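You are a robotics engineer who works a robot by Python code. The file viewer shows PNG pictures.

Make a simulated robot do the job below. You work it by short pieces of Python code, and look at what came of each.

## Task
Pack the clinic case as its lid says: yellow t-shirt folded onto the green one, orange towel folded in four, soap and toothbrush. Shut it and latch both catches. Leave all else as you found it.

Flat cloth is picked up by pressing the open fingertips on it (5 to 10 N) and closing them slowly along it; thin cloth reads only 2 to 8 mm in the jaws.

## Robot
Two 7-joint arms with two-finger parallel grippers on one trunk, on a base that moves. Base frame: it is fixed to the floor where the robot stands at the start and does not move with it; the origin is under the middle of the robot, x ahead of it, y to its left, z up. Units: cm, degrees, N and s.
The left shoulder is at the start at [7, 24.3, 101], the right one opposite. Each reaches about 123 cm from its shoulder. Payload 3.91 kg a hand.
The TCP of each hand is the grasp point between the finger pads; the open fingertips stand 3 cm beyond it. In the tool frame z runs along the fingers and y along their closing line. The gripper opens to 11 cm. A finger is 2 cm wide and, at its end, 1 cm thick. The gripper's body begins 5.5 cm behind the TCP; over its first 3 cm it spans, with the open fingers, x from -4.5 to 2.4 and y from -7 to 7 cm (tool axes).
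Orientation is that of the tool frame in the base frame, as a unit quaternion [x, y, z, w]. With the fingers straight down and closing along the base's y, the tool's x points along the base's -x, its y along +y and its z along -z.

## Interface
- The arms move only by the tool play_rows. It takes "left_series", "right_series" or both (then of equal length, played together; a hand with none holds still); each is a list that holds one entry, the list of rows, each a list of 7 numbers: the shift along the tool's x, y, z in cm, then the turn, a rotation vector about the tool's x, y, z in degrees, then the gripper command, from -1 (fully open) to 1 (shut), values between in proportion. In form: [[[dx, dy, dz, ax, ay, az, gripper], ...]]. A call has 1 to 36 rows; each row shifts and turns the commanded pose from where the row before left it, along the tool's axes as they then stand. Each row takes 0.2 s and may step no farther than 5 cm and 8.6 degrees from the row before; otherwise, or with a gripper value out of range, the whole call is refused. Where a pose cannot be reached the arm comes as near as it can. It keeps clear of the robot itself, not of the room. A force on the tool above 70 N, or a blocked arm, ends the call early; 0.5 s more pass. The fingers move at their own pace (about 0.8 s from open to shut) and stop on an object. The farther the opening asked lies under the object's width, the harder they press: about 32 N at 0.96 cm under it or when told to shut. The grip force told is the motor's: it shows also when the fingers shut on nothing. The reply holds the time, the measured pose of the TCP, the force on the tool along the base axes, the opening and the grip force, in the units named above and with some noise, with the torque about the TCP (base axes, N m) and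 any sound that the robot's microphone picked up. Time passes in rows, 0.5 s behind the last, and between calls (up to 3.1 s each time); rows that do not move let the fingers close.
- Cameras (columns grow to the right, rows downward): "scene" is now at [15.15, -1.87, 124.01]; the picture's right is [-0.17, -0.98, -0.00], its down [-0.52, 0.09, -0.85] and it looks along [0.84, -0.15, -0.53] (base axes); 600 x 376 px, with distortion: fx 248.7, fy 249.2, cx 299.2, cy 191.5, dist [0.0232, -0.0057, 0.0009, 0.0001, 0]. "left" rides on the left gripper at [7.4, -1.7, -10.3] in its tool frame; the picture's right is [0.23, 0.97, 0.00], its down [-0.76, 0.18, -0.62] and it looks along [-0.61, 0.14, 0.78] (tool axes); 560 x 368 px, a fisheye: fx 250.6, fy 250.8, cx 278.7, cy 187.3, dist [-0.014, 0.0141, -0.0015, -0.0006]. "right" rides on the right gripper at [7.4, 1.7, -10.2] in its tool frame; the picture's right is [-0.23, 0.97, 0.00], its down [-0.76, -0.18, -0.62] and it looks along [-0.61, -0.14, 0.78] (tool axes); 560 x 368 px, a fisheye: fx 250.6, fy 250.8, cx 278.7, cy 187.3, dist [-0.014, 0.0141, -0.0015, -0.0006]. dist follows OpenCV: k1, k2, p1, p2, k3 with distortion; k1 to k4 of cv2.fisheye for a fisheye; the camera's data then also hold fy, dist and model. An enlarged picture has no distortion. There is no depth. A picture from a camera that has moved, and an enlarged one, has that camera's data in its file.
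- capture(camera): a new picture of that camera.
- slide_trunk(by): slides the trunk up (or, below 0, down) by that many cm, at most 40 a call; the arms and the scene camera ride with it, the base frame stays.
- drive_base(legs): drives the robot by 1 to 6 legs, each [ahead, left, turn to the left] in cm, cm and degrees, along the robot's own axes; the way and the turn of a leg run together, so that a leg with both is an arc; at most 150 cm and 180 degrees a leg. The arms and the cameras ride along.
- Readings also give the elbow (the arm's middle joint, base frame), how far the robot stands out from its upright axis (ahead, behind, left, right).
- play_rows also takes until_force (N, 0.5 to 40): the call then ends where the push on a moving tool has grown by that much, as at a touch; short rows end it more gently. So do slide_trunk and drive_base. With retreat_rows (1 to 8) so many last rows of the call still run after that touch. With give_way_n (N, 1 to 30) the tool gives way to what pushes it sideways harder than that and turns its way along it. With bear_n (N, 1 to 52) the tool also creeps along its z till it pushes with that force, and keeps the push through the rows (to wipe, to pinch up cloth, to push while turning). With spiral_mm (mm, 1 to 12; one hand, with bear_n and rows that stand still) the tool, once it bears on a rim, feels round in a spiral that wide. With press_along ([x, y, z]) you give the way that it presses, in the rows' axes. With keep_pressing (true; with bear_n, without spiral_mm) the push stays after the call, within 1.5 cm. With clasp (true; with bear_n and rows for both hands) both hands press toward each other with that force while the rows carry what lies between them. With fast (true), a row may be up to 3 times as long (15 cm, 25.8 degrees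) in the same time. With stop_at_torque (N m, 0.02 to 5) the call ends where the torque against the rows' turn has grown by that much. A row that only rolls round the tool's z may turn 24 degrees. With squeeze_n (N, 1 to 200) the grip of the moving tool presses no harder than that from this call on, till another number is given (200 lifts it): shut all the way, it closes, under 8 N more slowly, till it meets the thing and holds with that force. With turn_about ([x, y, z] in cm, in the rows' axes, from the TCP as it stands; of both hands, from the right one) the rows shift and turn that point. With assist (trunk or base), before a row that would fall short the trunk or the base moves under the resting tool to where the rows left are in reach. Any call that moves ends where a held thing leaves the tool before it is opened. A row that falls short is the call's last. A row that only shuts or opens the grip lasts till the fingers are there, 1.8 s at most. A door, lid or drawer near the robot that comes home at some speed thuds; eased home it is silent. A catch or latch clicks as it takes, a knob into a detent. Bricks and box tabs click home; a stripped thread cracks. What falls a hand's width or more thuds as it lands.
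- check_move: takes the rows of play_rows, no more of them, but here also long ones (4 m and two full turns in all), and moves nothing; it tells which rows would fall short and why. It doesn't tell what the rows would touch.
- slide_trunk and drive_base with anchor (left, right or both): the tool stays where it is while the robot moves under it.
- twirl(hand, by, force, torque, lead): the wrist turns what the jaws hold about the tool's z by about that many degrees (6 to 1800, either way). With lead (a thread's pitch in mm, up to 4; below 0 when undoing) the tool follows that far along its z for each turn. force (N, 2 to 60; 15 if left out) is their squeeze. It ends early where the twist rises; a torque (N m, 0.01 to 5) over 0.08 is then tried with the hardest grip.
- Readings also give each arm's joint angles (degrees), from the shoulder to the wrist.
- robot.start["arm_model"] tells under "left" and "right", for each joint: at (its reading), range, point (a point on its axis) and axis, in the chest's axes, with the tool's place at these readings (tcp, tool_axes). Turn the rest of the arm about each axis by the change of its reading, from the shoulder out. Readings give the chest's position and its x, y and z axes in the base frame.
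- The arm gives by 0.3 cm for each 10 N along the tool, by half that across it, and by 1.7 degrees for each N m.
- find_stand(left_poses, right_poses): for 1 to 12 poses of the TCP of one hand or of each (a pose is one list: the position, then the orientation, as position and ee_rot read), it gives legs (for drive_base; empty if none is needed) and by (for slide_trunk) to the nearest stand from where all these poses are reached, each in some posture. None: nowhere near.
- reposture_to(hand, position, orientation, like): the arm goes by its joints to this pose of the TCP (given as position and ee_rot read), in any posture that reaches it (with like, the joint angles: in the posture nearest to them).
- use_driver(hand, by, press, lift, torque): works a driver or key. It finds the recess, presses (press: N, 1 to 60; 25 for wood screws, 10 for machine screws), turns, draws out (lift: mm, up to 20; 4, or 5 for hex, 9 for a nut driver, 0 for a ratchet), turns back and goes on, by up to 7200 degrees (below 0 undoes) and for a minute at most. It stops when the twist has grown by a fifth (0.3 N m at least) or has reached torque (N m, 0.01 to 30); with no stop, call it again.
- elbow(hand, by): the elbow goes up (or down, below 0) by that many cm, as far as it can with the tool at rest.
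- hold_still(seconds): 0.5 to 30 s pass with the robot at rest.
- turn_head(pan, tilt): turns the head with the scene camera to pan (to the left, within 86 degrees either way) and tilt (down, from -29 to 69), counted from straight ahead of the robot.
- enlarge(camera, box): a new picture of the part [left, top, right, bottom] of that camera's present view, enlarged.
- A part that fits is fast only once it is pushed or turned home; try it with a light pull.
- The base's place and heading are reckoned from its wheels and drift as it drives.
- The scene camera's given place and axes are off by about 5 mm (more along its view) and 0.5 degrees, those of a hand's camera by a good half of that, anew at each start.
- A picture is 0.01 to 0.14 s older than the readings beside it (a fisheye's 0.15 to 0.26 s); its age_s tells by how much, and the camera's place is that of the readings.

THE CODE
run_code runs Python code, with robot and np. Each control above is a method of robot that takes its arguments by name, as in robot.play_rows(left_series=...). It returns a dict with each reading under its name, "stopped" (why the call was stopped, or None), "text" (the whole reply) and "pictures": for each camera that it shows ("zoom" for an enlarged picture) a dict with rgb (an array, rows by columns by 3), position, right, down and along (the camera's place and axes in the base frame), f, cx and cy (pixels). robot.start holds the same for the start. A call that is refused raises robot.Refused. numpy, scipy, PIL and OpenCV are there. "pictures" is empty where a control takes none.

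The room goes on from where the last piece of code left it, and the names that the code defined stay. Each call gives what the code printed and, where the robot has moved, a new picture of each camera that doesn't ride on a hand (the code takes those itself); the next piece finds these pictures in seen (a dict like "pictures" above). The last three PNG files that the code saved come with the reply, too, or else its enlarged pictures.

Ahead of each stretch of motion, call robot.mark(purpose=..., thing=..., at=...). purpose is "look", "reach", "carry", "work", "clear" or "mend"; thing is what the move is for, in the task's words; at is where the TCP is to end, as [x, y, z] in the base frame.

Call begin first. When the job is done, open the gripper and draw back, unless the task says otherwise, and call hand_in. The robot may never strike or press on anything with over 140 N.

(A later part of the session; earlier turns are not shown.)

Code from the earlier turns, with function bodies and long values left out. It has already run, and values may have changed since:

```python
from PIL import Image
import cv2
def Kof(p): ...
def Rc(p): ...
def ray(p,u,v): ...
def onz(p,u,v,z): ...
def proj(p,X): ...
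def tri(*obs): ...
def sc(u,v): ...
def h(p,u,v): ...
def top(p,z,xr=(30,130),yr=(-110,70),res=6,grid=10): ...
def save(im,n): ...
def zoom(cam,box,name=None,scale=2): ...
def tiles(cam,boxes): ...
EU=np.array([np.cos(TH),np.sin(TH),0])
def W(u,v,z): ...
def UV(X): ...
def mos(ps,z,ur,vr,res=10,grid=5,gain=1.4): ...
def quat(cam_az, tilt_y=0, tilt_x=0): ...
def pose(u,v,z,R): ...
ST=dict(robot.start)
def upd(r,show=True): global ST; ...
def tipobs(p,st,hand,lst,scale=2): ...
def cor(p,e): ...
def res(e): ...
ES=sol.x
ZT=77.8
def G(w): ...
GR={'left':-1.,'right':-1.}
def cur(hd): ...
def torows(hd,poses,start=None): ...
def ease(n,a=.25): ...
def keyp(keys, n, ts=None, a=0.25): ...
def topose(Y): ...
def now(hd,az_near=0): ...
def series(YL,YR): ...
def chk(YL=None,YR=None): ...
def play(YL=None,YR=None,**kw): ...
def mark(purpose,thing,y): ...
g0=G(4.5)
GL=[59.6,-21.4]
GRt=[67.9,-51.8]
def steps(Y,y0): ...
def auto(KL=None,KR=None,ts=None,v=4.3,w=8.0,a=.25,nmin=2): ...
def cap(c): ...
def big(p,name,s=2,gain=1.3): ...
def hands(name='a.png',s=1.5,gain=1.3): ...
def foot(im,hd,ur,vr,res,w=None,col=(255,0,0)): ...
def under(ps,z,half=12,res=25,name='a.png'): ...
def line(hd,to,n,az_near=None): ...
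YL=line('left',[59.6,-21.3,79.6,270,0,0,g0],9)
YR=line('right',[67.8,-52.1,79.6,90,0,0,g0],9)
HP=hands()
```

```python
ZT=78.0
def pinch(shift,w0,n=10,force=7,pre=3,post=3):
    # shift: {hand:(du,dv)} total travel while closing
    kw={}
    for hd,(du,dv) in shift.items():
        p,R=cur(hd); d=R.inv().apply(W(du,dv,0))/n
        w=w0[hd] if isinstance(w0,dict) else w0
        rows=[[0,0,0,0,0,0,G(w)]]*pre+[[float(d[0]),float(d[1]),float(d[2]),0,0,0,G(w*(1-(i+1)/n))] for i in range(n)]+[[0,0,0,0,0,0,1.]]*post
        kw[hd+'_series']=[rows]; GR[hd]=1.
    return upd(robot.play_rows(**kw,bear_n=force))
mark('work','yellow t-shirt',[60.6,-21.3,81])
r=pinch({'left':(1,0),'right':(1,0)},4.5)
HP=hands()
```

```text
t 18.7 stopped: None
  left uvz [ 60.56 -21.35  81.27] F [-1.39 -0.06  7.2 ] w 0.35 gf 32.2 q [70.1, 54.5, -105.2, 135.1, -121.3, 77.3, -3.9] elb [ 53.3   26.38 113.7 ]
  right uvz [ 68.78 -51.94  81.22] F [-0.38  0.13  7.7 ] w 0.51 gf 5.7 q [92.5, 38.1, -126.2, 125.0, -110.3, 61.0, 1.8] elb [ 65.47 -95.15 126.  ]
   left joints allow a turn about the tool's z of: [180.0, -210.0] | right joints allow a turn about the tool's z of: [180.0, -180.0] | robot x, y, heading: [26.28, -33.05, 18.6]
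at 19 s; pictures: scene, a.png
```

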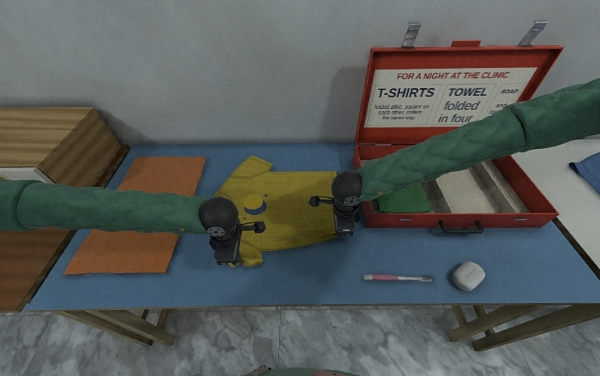

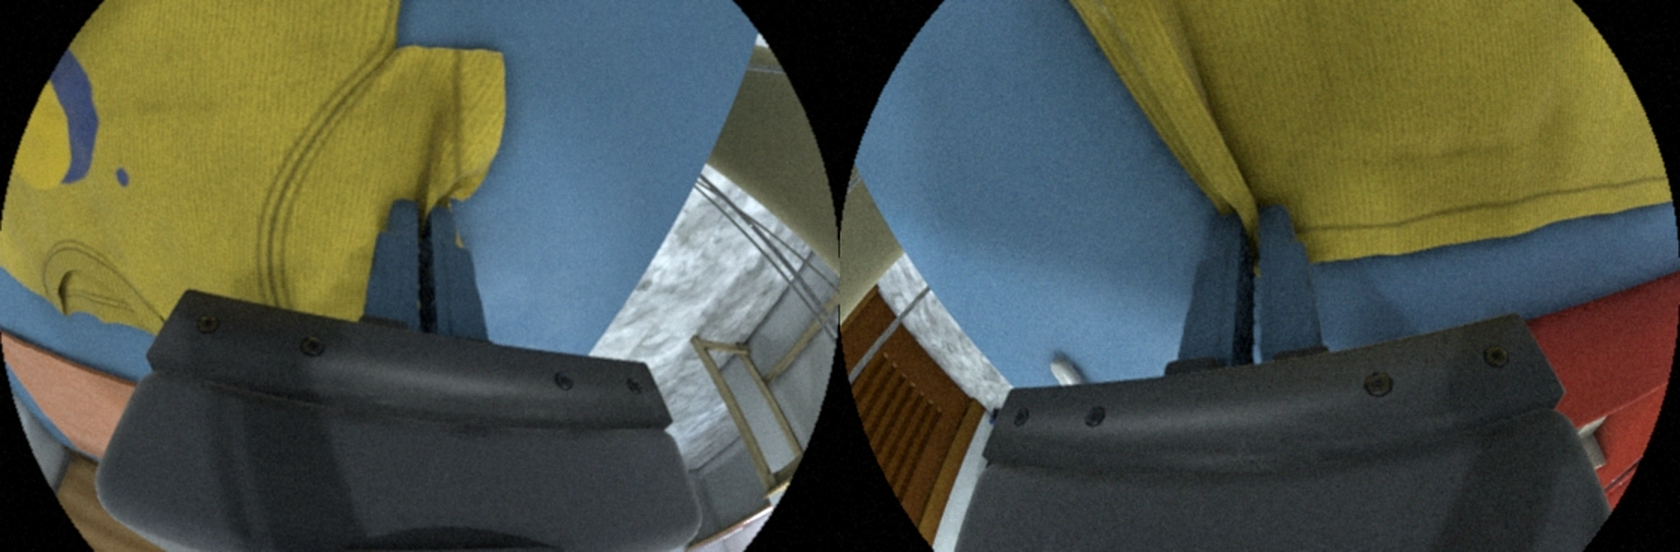

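```python
z1=zoom('left',[200,40,380,200],'a.png',1); z2=zoom('right',[180,40,360,200],'b.png',1)
def scmap(z,ur,vr,res=14,name='c.png',grid=5,nx=2,ny=2):
    s=cor(cap('scene'),ES)
    uv=proj(s,[W(u,v,z) for u in ur for v in vr]); uv=uv[uv[:,0]>-999]
    x0,y0=np.maximum(uv.min(0)-4,0); x1,y1=np.minimum(uv.max(0)+4,[600,376])
    xs=np.linspace(x0,x1,nx+1); ys=np.linspace(y0,y1,ny+1)
    bx=[[max(xs[i]-5,0),max(ys[j]-5,0),min(xs[i+1]+5,600),min(ys[j+1]+5,376)] for i in range(nx) for j in range(ny)]
    ps=[cor(p,ES) for p in tiles('scene',bx)]+[s]
    im=mos(ps,z,ur,vr,res=res,grid=grid); save(im,name); return ps
_=scmap(78.5,(50,112),(-62,-2))
```

```text
at 19 s; pictures: a.png, b.png, c.png
```

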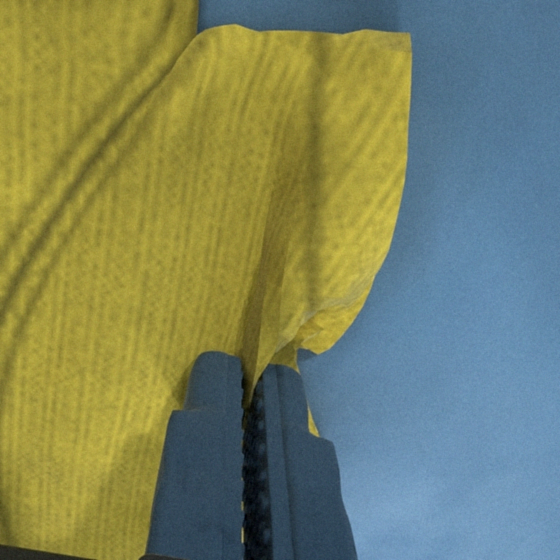

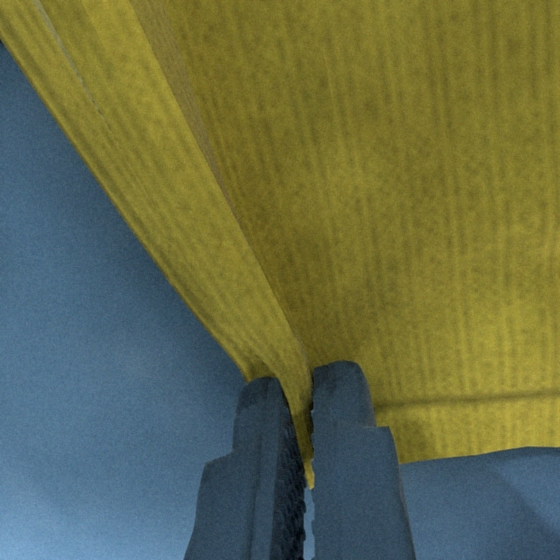

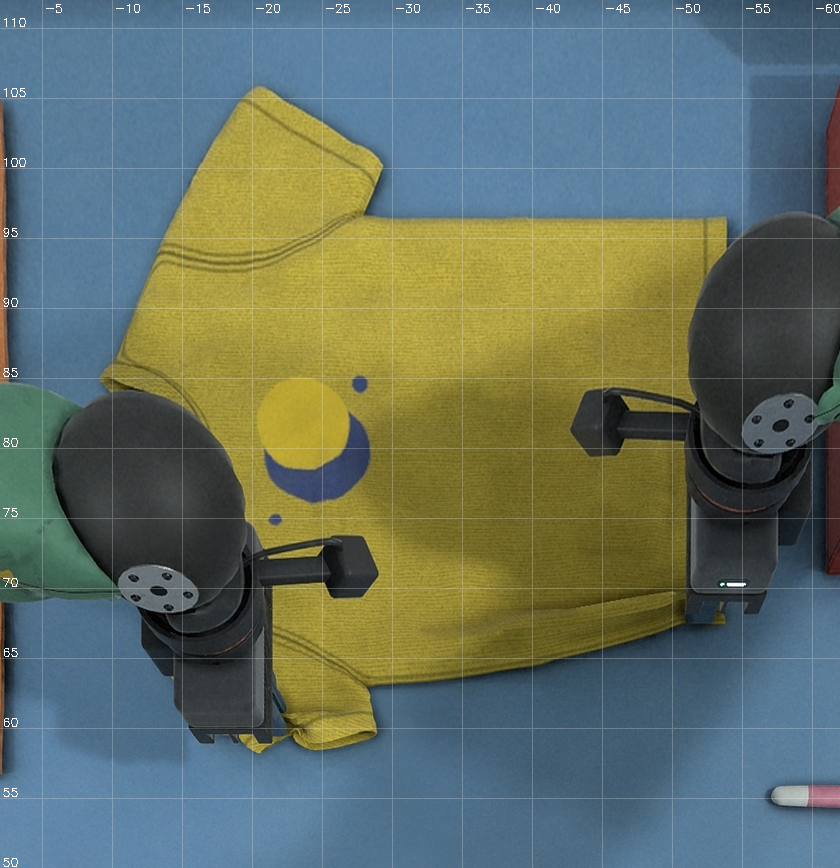

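```python
KL=[now('left',270),[65.5,-21.5,97,270,0,0,1],[73,-21.5,112,270,0,0,1],[80,-21.5,129,270,0,0,1]]
KR=[now('right',90),[71,-51.8,91,90,0,0,1],[75.5,-51.8,104.2,90,0,0,1],[80,-51.8,120.8,90,0,0,1]]
YL,YR=auto(KL,KR,v=3.2)
mark('work','yellow t-shirt',YL[-1])
r=play(YL,YR)
HP=hands()
big(cap('scene'),'b.png')
```

```text
left_series 22 max step 3.17 0.06
right_series 22 max step 2.95 0.08
t 24.4 stopped: None
  left uvz [ 79.72 -21.35 128.95] F [ 0.09 -0.35 -0.5 ] w 0.32 gf 31.6 q [103.9, 48.8, -80.7, 115.9, -73.5, 103.2, -20.2] elb [ 58.41  22.76 136.  ]
  right uvz [ 80.06 -51.92 120.49] F [0.35 0.41 0.  ] w 0.46 gf 4.1 q [119.2, 42.0, -108.7, 117.4, -70.6, 81.4, -19.9] elb [ 58.73 -97.63 145.9 ]
   left joints allow a turn about the tool's z of: [150.0, -200.0] | right joints allow a turn about the tool's z of: [210.0, -150.0] | robot x, y, heading: [26.28, -33.05, 18.6]
at 25 s; pictures: scene, a.png, b.png
```

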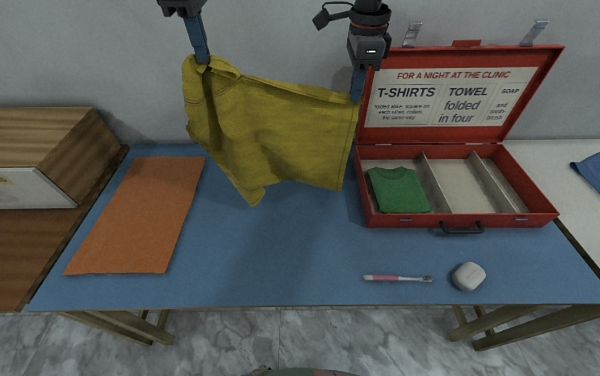

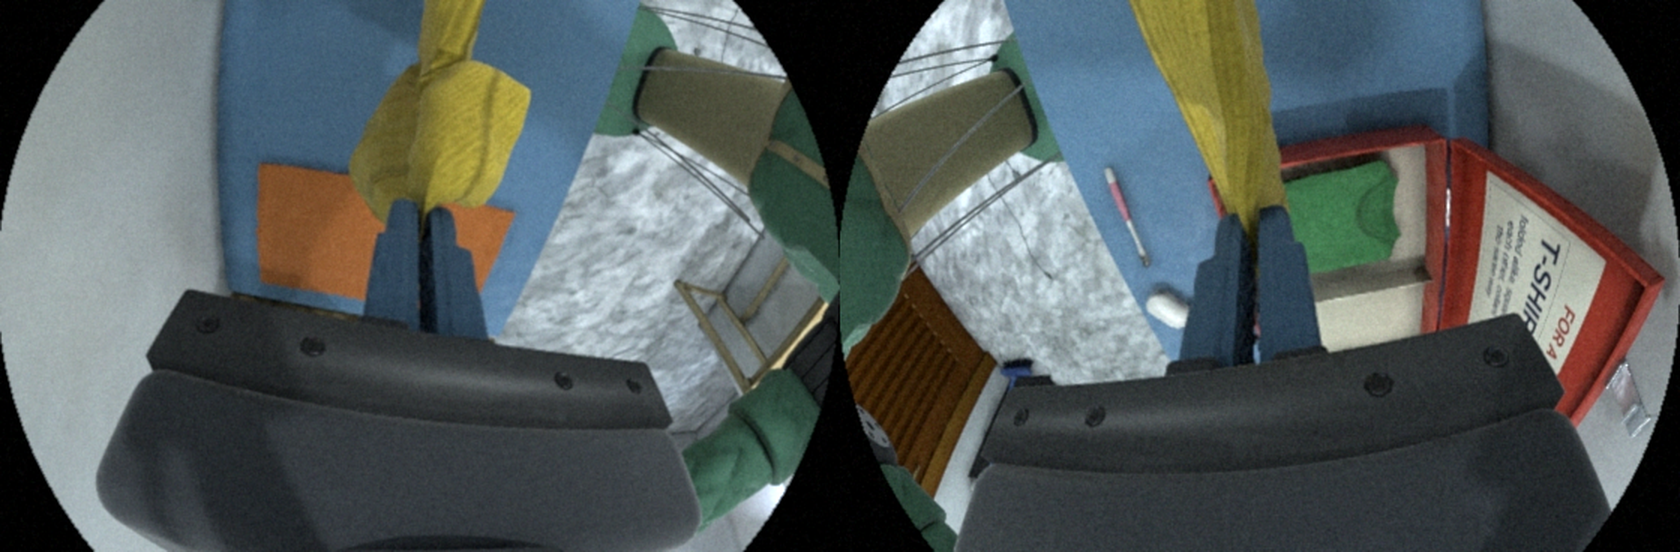

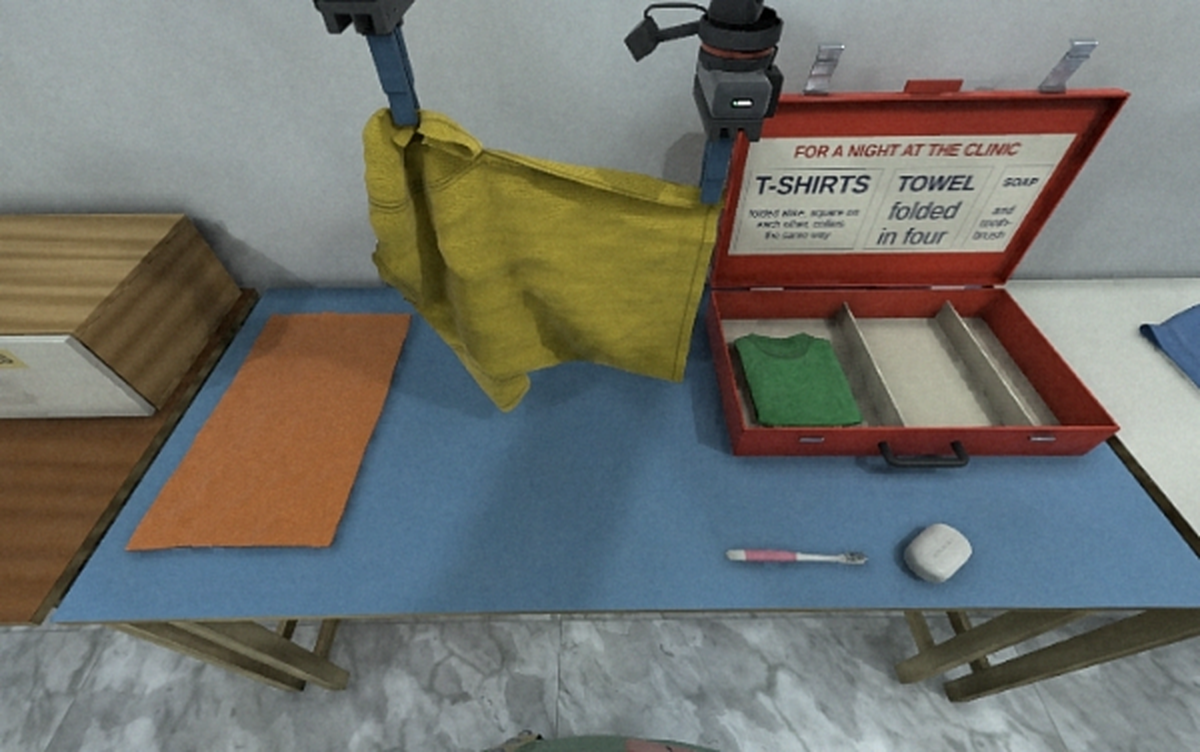

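```python
z=cor(zoom('scene',[150,40,400,220],'a.png'),ES)
def onu(p,a,b,u):
    o,d=ray(p,a,b); t=(u-o@EU)/(d@EU); return UV(o+t*d)
s=cor(cap('scene'),ES)
for n,(a,b) in dict(sleeve_tip=(507,411),cuff2=(529,380),hem=(682,381),collar=(374,262),armpitB=(585,362),shoulderA=(368,205)).items(): print(n,onu(s,a/2,b/2,80))
```

```text
sleeve_tip [ 80.   -24.06  78.71]
cuff2 [ 80.   -28.68  86.78]
hem [ 80.   -52.9   86.33]
collar [ 80.   -12.13 109.21]
armpitB [ 80.   -37.62  90.9 ]
shoulderA [ 80.   -14.12 116.8 ]
at 26 s; pictures: a.png
```

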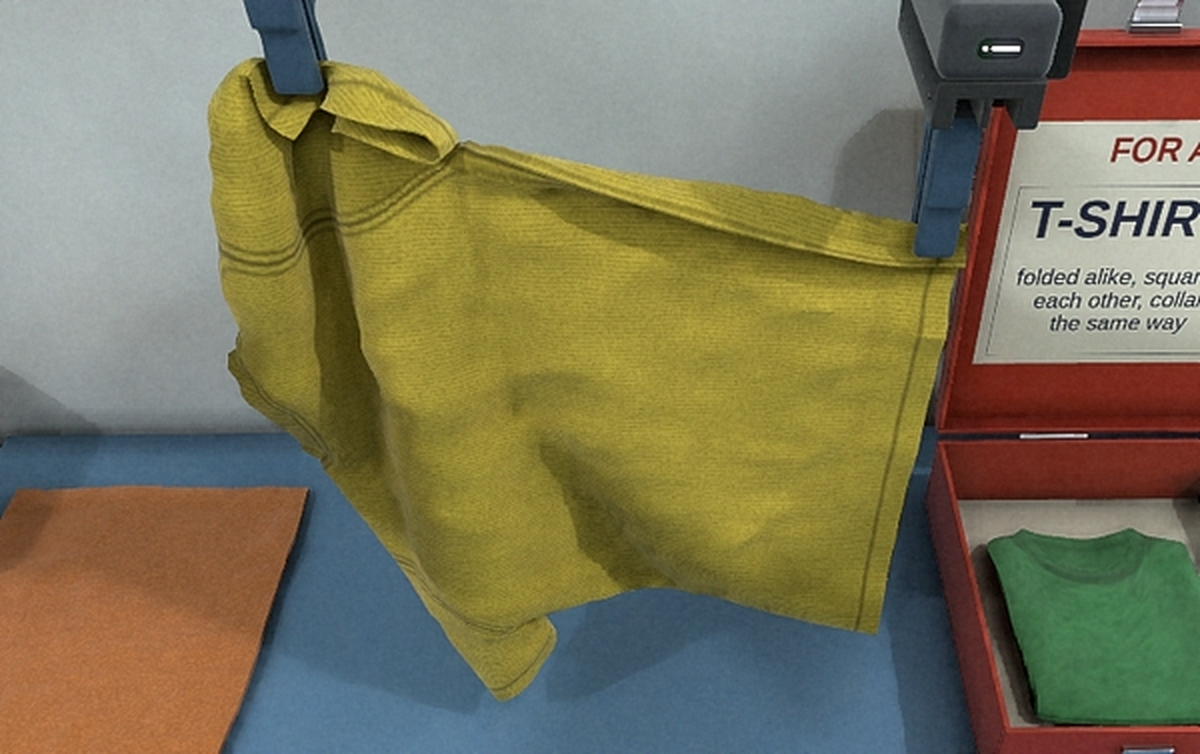

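```python
def pairrot(m0,m1,a0,a1,half,zl,zr,azl0,azr0,n,a=.4):
    s=ease(n,a); L=[];R=[]
    for t in s:
        m=np.array(m0)+t*(np.array(m1)-np.array(m0)); an=a0+t*(a1-a0); d=half*np.array([np.cos(np.radians(an)),np.sin(np.radians(an))])
        k=min(1,t*3); k=k*k*(3-2*k)
        L.append([*(m+d),zl[0]+k*(zl[1]-zl[0]),azl0+an-a0,0,0,1]); R.append([*(m-d),zr[0]+k*(zr[1]-zr[0]),azr0+an-a0,0,0,1])
    return np.array(L),np.array(R)
l=now('left',270); rr=now('right',90)
AL,AR=pairrot([(l[0]+rr[0])/2,(l[1]+rr[1])/2],[81,-61],90,180,15.25,(l[2],131.5),(rr[2],123.3),270,90,24)
chk(AL,AR)
KL=[];KR=[]
for hh,v,inc in [(50.5,-61,90),(46,-55,88),(38,-42.5,80),(25,-27.5,65),(12,-15.5,42),(3.5,-8.5,12)]:
    KL.append([65.75,v,ZT+3+hh,360,0,0,1]); KR.append([96.25,v-8.2*np.cos(np.radians(inc)),ZT+3+hh-8.2*np.sin(np.radians(inc)),180,0,0,1])
dd=np.r_[0,np.cumsum(np.linalg.norm(np.diff(np.array(KL)[:,:3],axis=0),axis=1))]; tsB=dd/dd[-1]
chk(np.vstack([AL[5::6],KL]),np.vstack([AR[5::6],KR]))
```

```text
left_series 24 max step 2.92 5.67
right_series 24 max step 1.68 5.67
every row is in reach
left_series 10 max step 19.85 31.66
right_series 10 max step 17.91 31.66
every row is in reach
at 26 s; pictures: scene
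```

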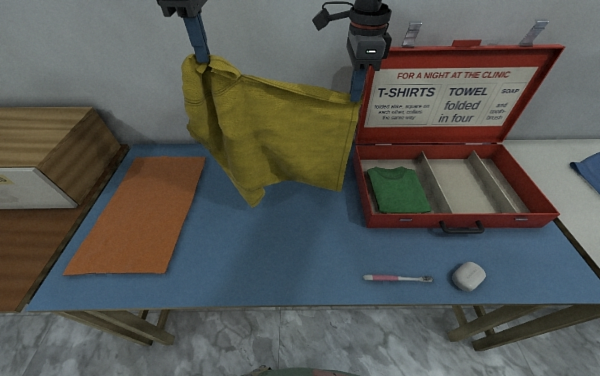

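```python
mark('work','yellow t-shirt',AL[-1])
r=play(AL,AR)
HP=hands()
big(cap('scene'),'b.png')
```

```text
left_series 24 max step 2.92 5.67
right_series 24 max step 1.68 5.67
t 31.7 stopped: None
  left uvz [ 65.75 -61.07 131.5 ] F [ 0.38  0.19 -0.4 ] w 0.32 gf 32.3 q [119.9, 9.0, -89.8, 108.0, -61.0, 85.6, 97.9] elb [ 68.02 -10.76 153.1 ]
  right uvz [ 96.23 -61.12 123.33] F [-0.03 -0.09 -0.2 ] w 0.46 gf 3.7 q [111.1, 42.0, -101.2, 95.0, -74.9, 91.7, -128.1] elb [ 61.1  -97.48 140.8 ]
   left joints allow a turn about the tool's z of: [280.0, -130.0] | right joints allow a turn about the tool's z of: [310.0, -40.0] | robot x, y, heading: [26.28, -33.05, 18.6]
at 33 s; pictures: scene, a.png, b.png
```

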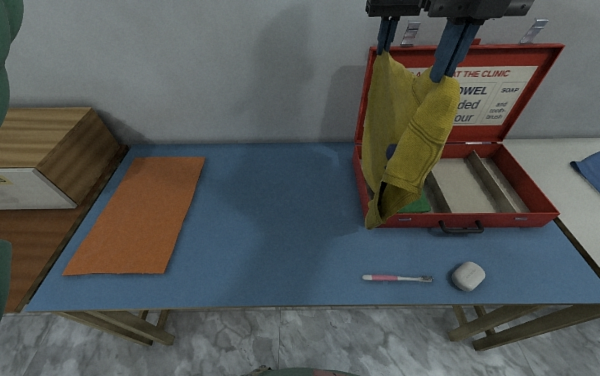

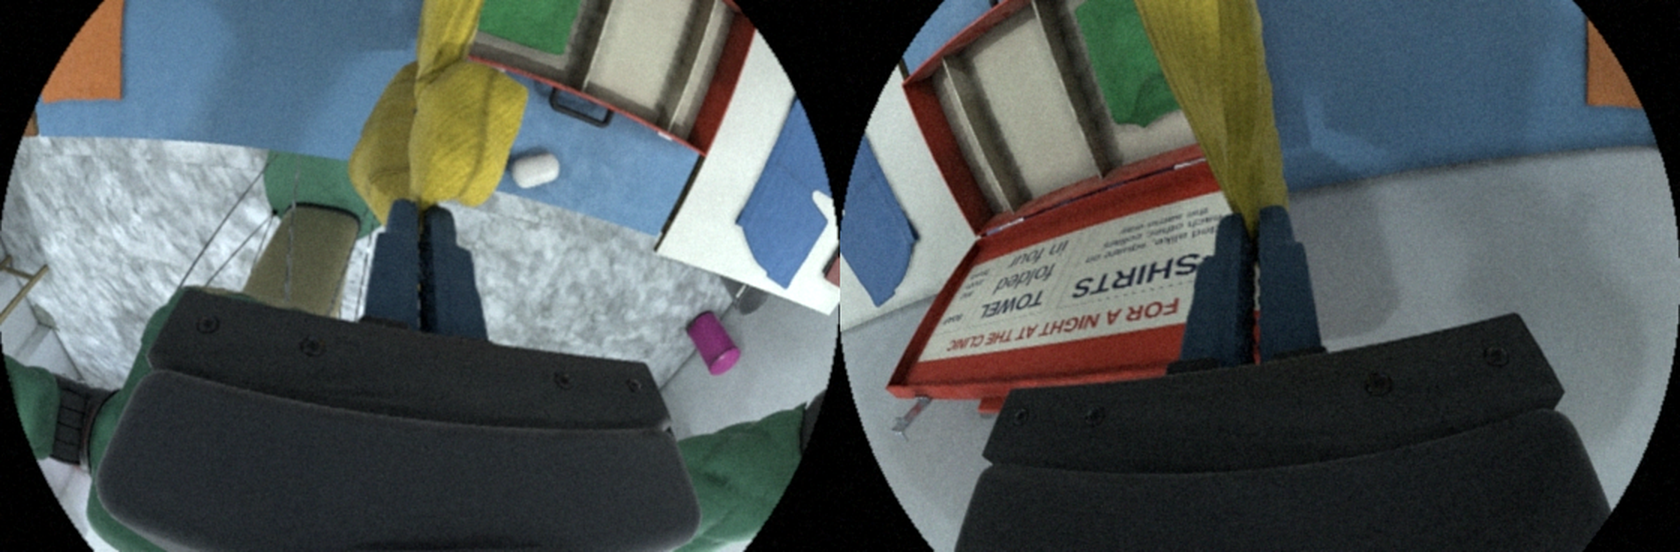

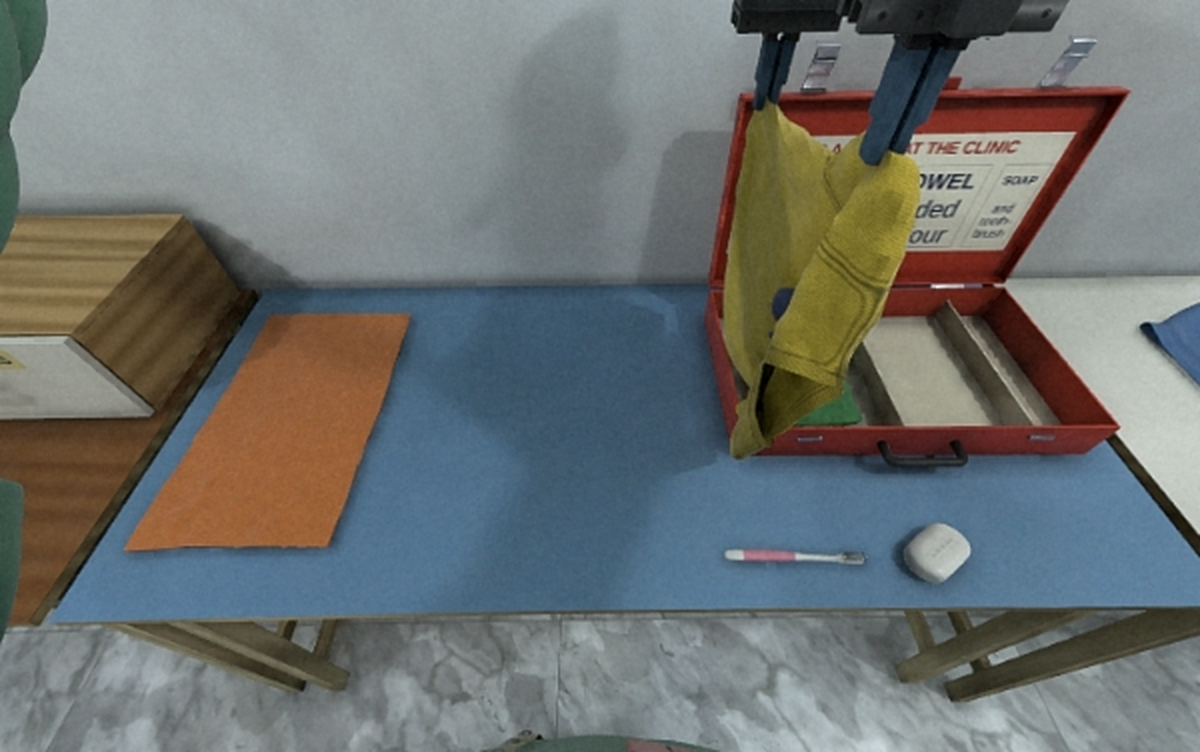

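```python
z=cor(zoom('scene',[330,40,490,240],'a.png'),ES)
zl=zoom('left',[180,0,400,150],'b.png'); zr=zoom('right',[160,0,380,150],'c.png')
```

```text
at 33 s; pictures: a.png, b.png, c.png
```

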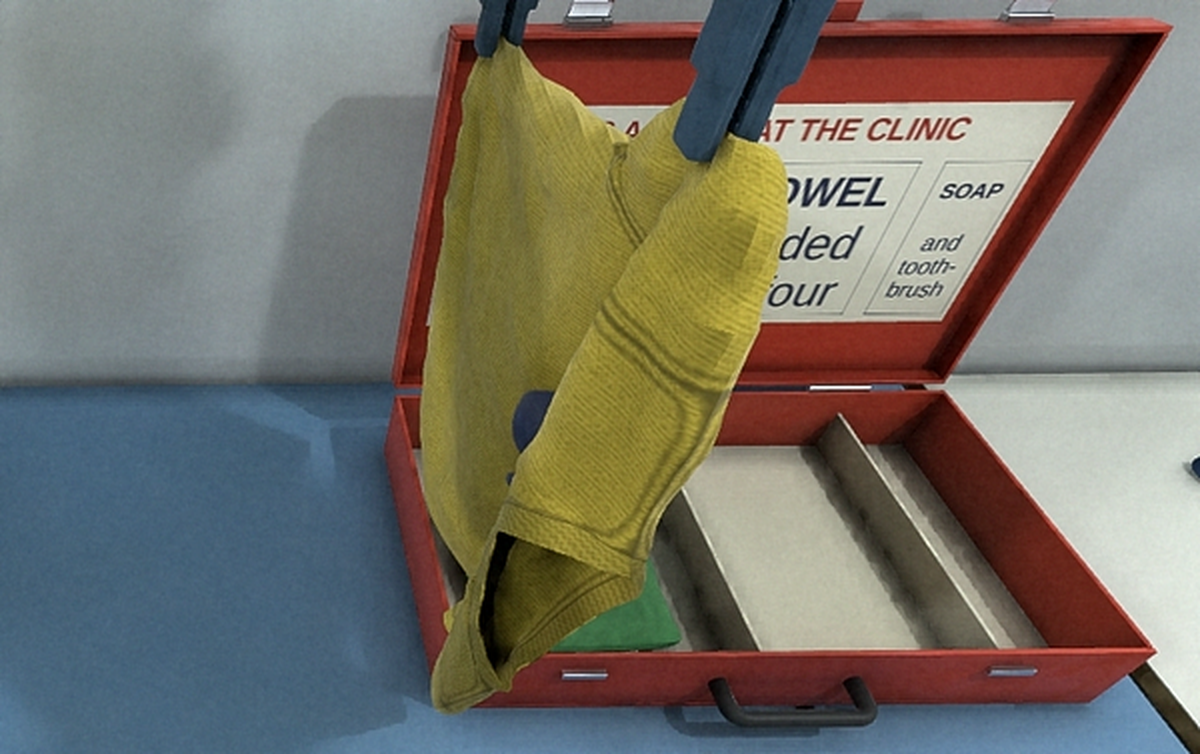

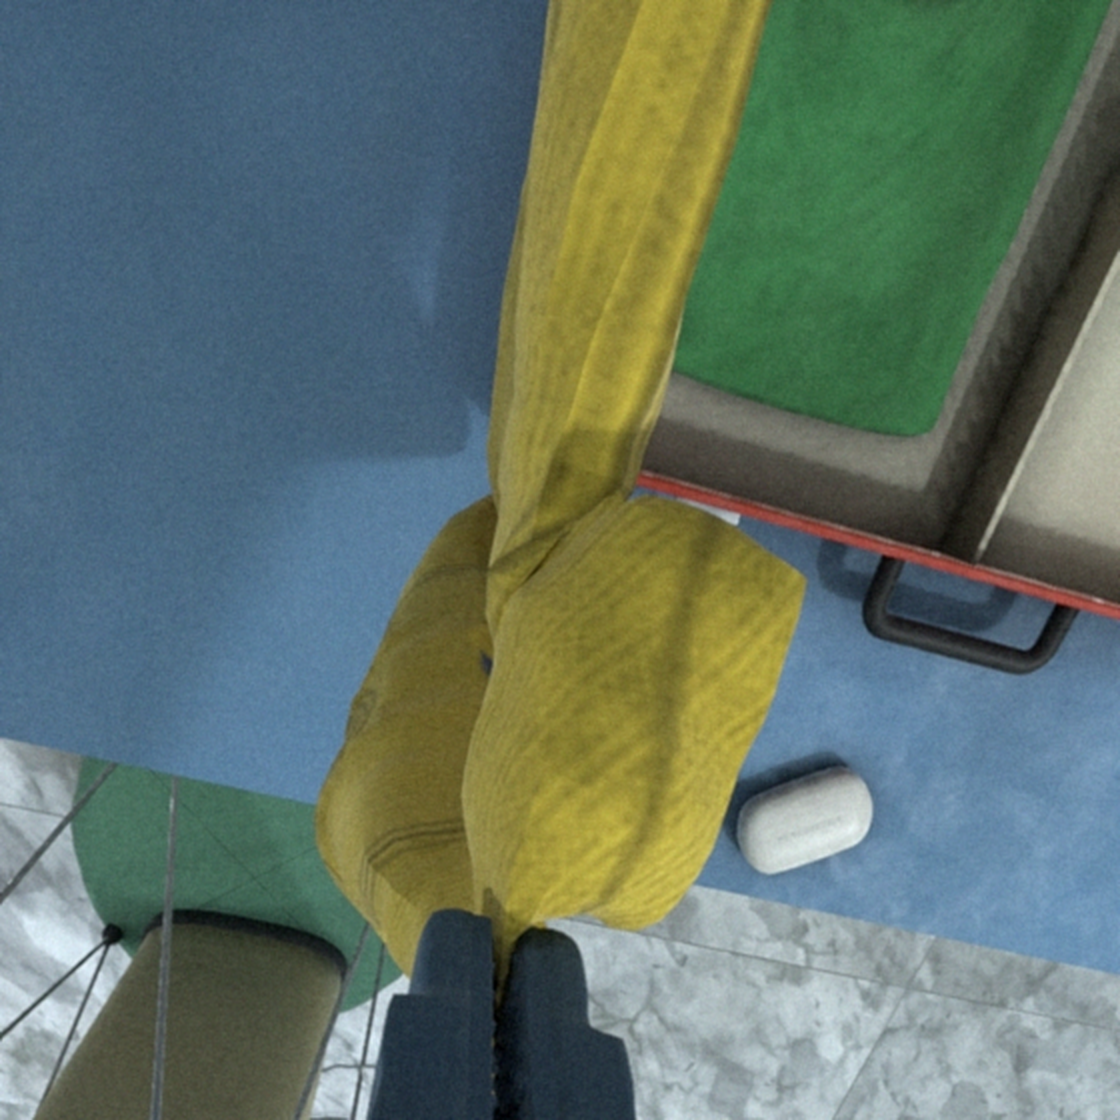

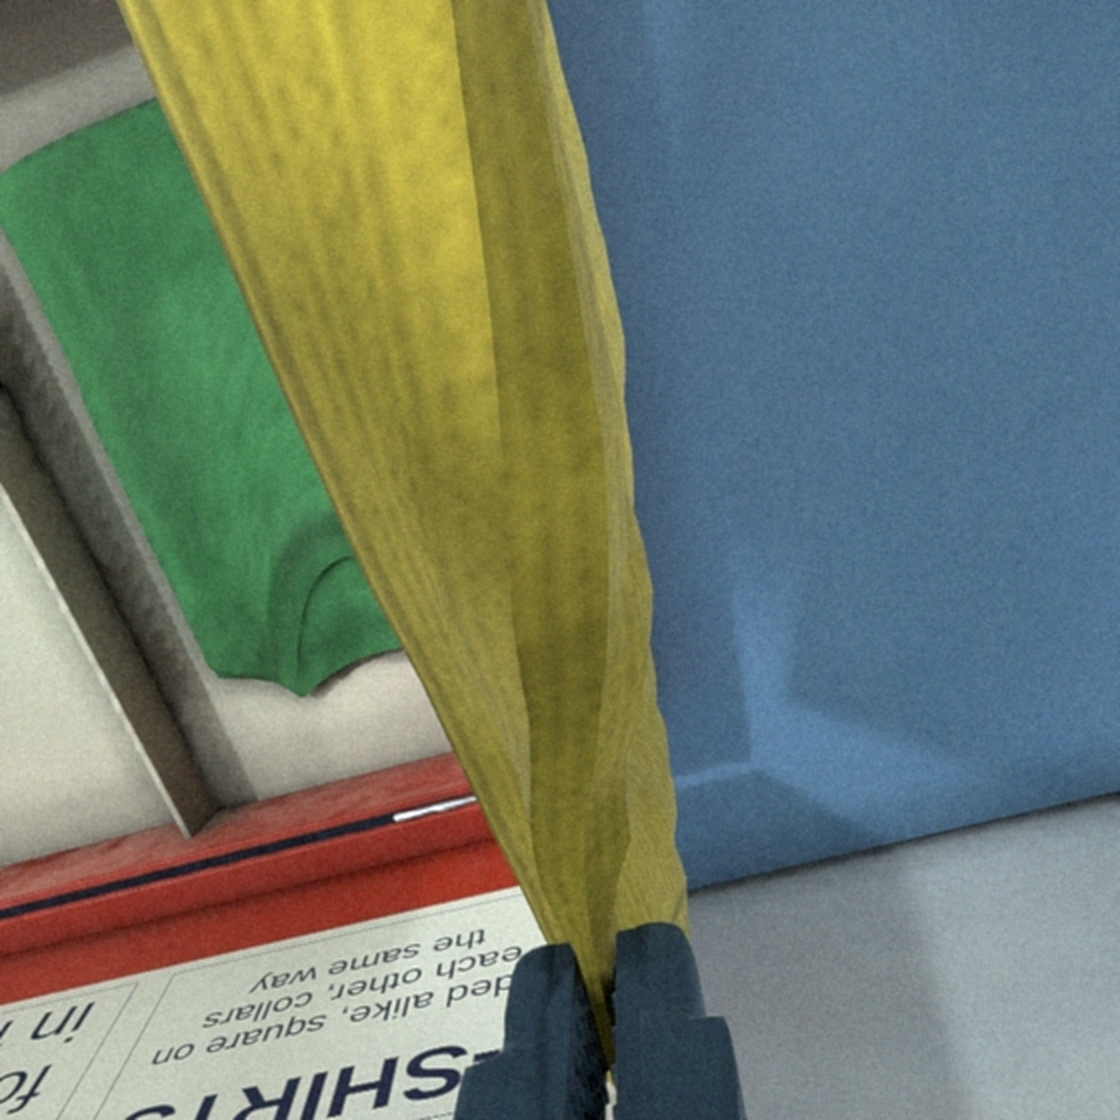

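```python
KL[0]=now('left',360); KR[0]=now('right',180)
YL,YR=auto(KL,KR,ts=tsB,v=3.3,a=.2)
mark('work','yellow t-shirt',YL[-1])
r=play(YL,YR)
HP=hands()
_=scmap(78.7,(45,107),(-62,0))
```

```text
left_series 26 max step 3.3 0.07
right_series 26 max step 3.11 0.11
t 38.9 stopped: None
  left uvz [65.6  -8.46 84.51] F [ 0.32 -0.32 -0.2 ] w 0.32 gf 31.7 q [93.5, 65.7, -124.8, 132.2, -112.1, 66.1, 71.2] elb [ 46.42  32.6  125.6 ]
  right uvz [ 96.04 -16.47  82.84] F [-0.25  0.19  0.1 ] w 0.46 gf 4.2 q [84.5, -1.3, -109.6, 67.3, -88.3, 69.7, -111.0] elb [ 74.68 -59.32 119.8 ]
   left joints allow a turn about the tool's z of: [240.0, -100.0] | right joints allow a turn about the tool's z of: [280.0, -60.0] | robot x, y, heading: [26.28, -33.05, 18.6]
at 39 s; pictures: scene, a.png, c.png
```

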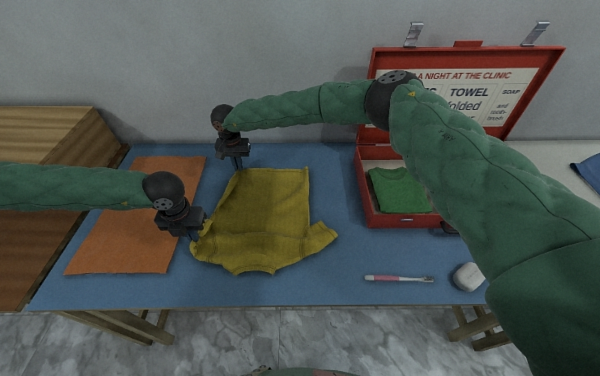

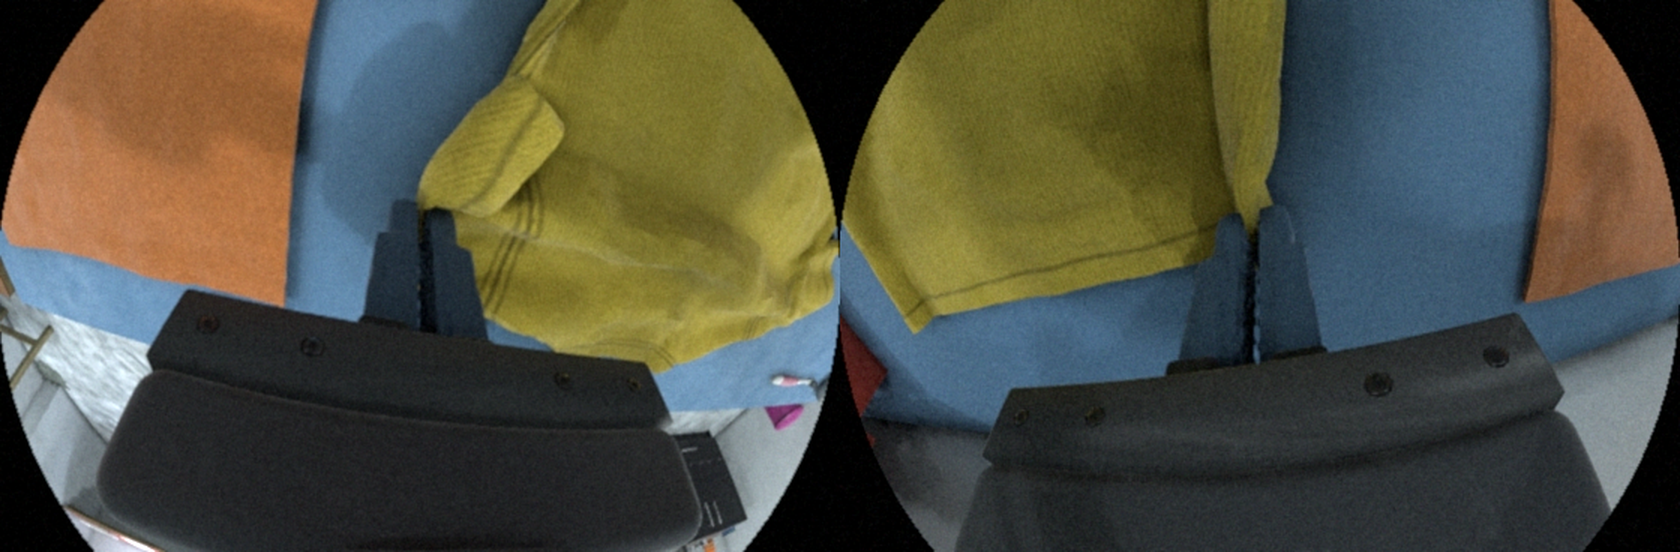

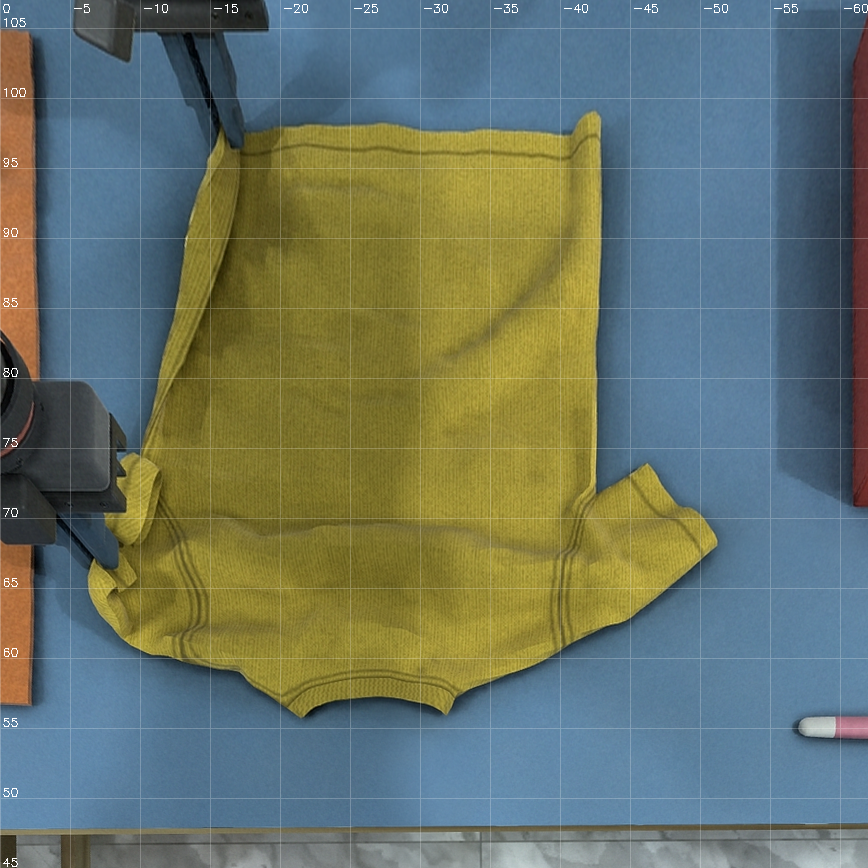

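```python
z=cor(zoom('scene',[180,205,345,285],'a.png'),ES)
zl=zoom('left',[280,40,540,260],'b.png',1)
zr=zoom('right',[20,60,260,260],'c.png',1)
```

```text
at 39 s; pictures: a.png, b.png, c.png
```

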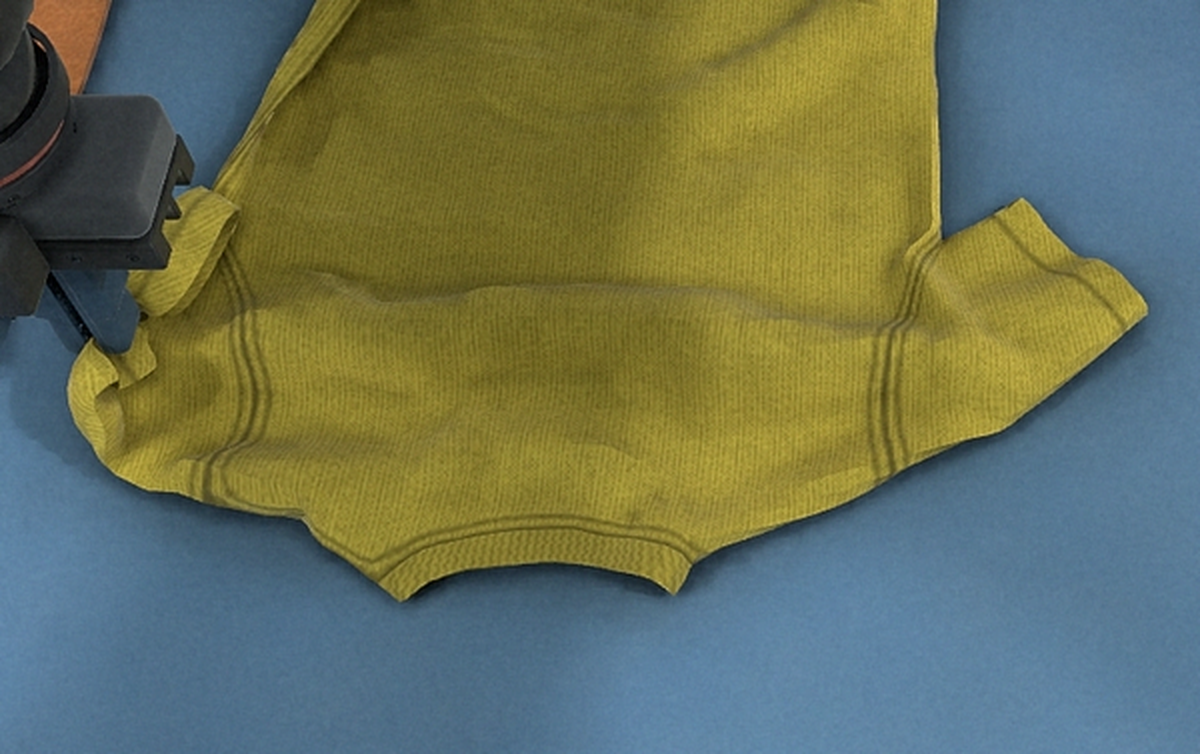

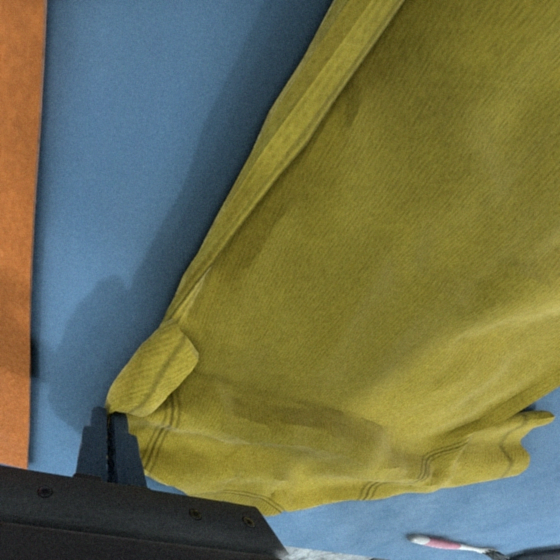

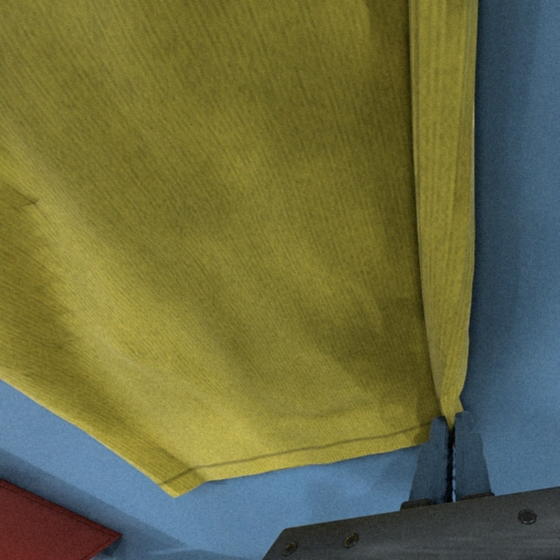

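```python
Z0=ZT+3
KL=[now('left',360)]+[[65.5,v,Z0+hh,360,0,0,1] for v,hh in [(-12,7.2),(-17.5,8.6),(-24,7.2),(-27.3,4.2),(-27.2,1.8)]]
KR=[now('right',180)]+[[96.1,v,Z0+hh,180,0,0,1] for v,hh in [(-16.8,2.2),(-17.6,2.4),(-18.8,2.3),(-19.5,1.8),(-19.5,1.2)]]
YL,YR=auto(KL,KR,ts=[0,.2,.42,.68,.88,1],v=2.2)
mark('work','yellow t-shirt',YL[-1])
r=play(YL,YR)
HP=hands()
_=scmap(78.9,(45,107),(-62,0))
```

```text
left_series 16 max step 2.14 0.07
right_series 16 max step 0.39 0.1
t 42.7 stopped: None
  left uvz [ 65.54 -27.2   82.79] F [ 0.44  0.06 -0.2 ] w 0.32 gf 31.7 q [87.5, 42.1, -119.7, 130.0, -113.5, 67.9, 93.3] elb [ 63.46  18.32 122.6 ]
  right uvz [ 96.13 -19.52  82.21] F [0.13 0.06 0.1 ] w 0.46 gf 4.3 q [84.5, 1.7, -109.9, 70.2, -89.0, 68.7, -110.9] elb [ 74.86 -62.23 119.8 ]
   left joints allow a turn about the tool's z of: [270.0, -90.0] | right joints allow a turn about the tool's z of: [280.0, -60.0] | robot x, y, heading: [26.28, -33.05, 18.6]
at 43 s; pictures: scene, a.png, c.png
```

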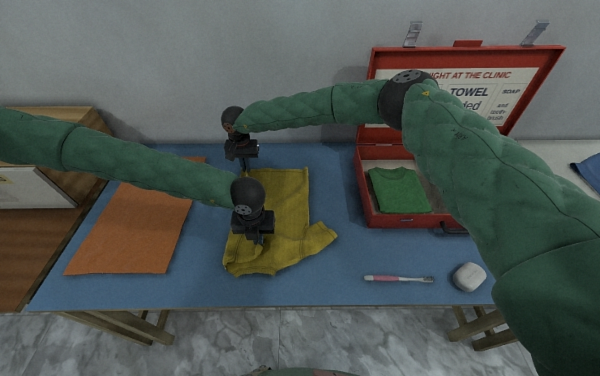

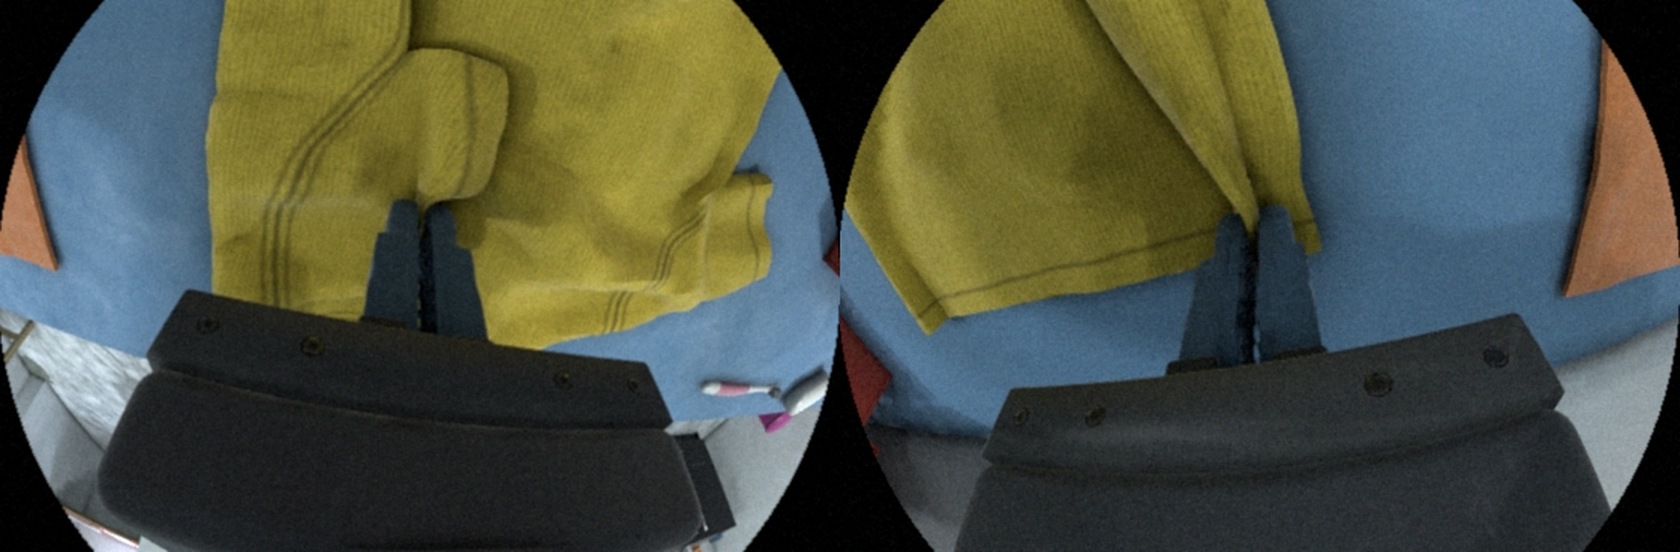

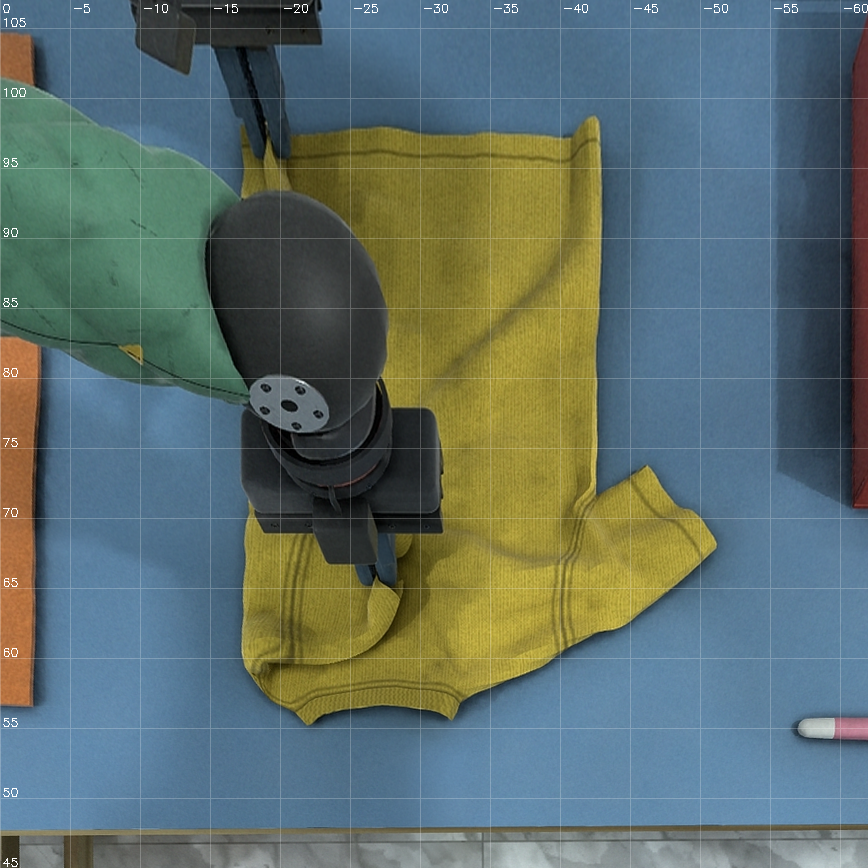

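```python
l=np.array(now('left',360)); rr=np.array(now('right',180))
n=8
OL=np.array([l+[0,-2.2*t,-.5*min(1,2*t),0,0,0,0] for t in np.arange(1,n+1)/n]); OR=np.array([rr+[0,-2.2*t,-.3*min(1,2*t),0,0,0,0] for t in np.arange(1,n+1)/n])
for Y in(OL,OR): Y[:,6]=[G(w) for w in np.linspace(1.3,4.5,n)]
UL,UR=auto([OL[-1],[65.8,-31,88,360,0,0,g0],[67.5,-42,94,360,0,0,g0]],[OR[-1],[96,-23,87.5,180,0,0,g0],[95.8,-35,94,180,0,0,g0]],ts=[0,.35,1],v=3)
mark('clear','yellow t-shirt',UL[-1])
r=play(np.vstack([OL,UL]),np.vstack([OR,UR]))
HP=hands()
_=scmap(78.9,(45,107),(-62,0))
```

```text
left_series 19 max step 2.53 0.05
right_series 19 max step 2.82 0.1
t 47.7 stopped: None
  left uvz [ 67.45 -41.91  94.01] F [0.19 0.25 0.2 ] w 4.46 gf 0.0 q [94.1, 26.9, -109.4, 126.4, -98.0, 73.8, 100.1] elb [ 71.04   5.74 128.1 ]
  right uvz [ 95.81 -35.02  93.98] F [ 0.19 -0.06  0.  ] w 4.48 gf 0.1 q [94.2, 18.7, -108.7, 88.3, -85.9, 72.5, -111.8] elb [ 73.33 -78.07 128.4 ]
   left joints allow a turn about the tool's z of: [270.0, -70.0] | right joints allow a turn about the tool's z of: [300.0, -50.0] | robot x, y, heading: [26.28, -33.06, 18.6]
at 48 s; pictures: scene, a.png, c.png
```

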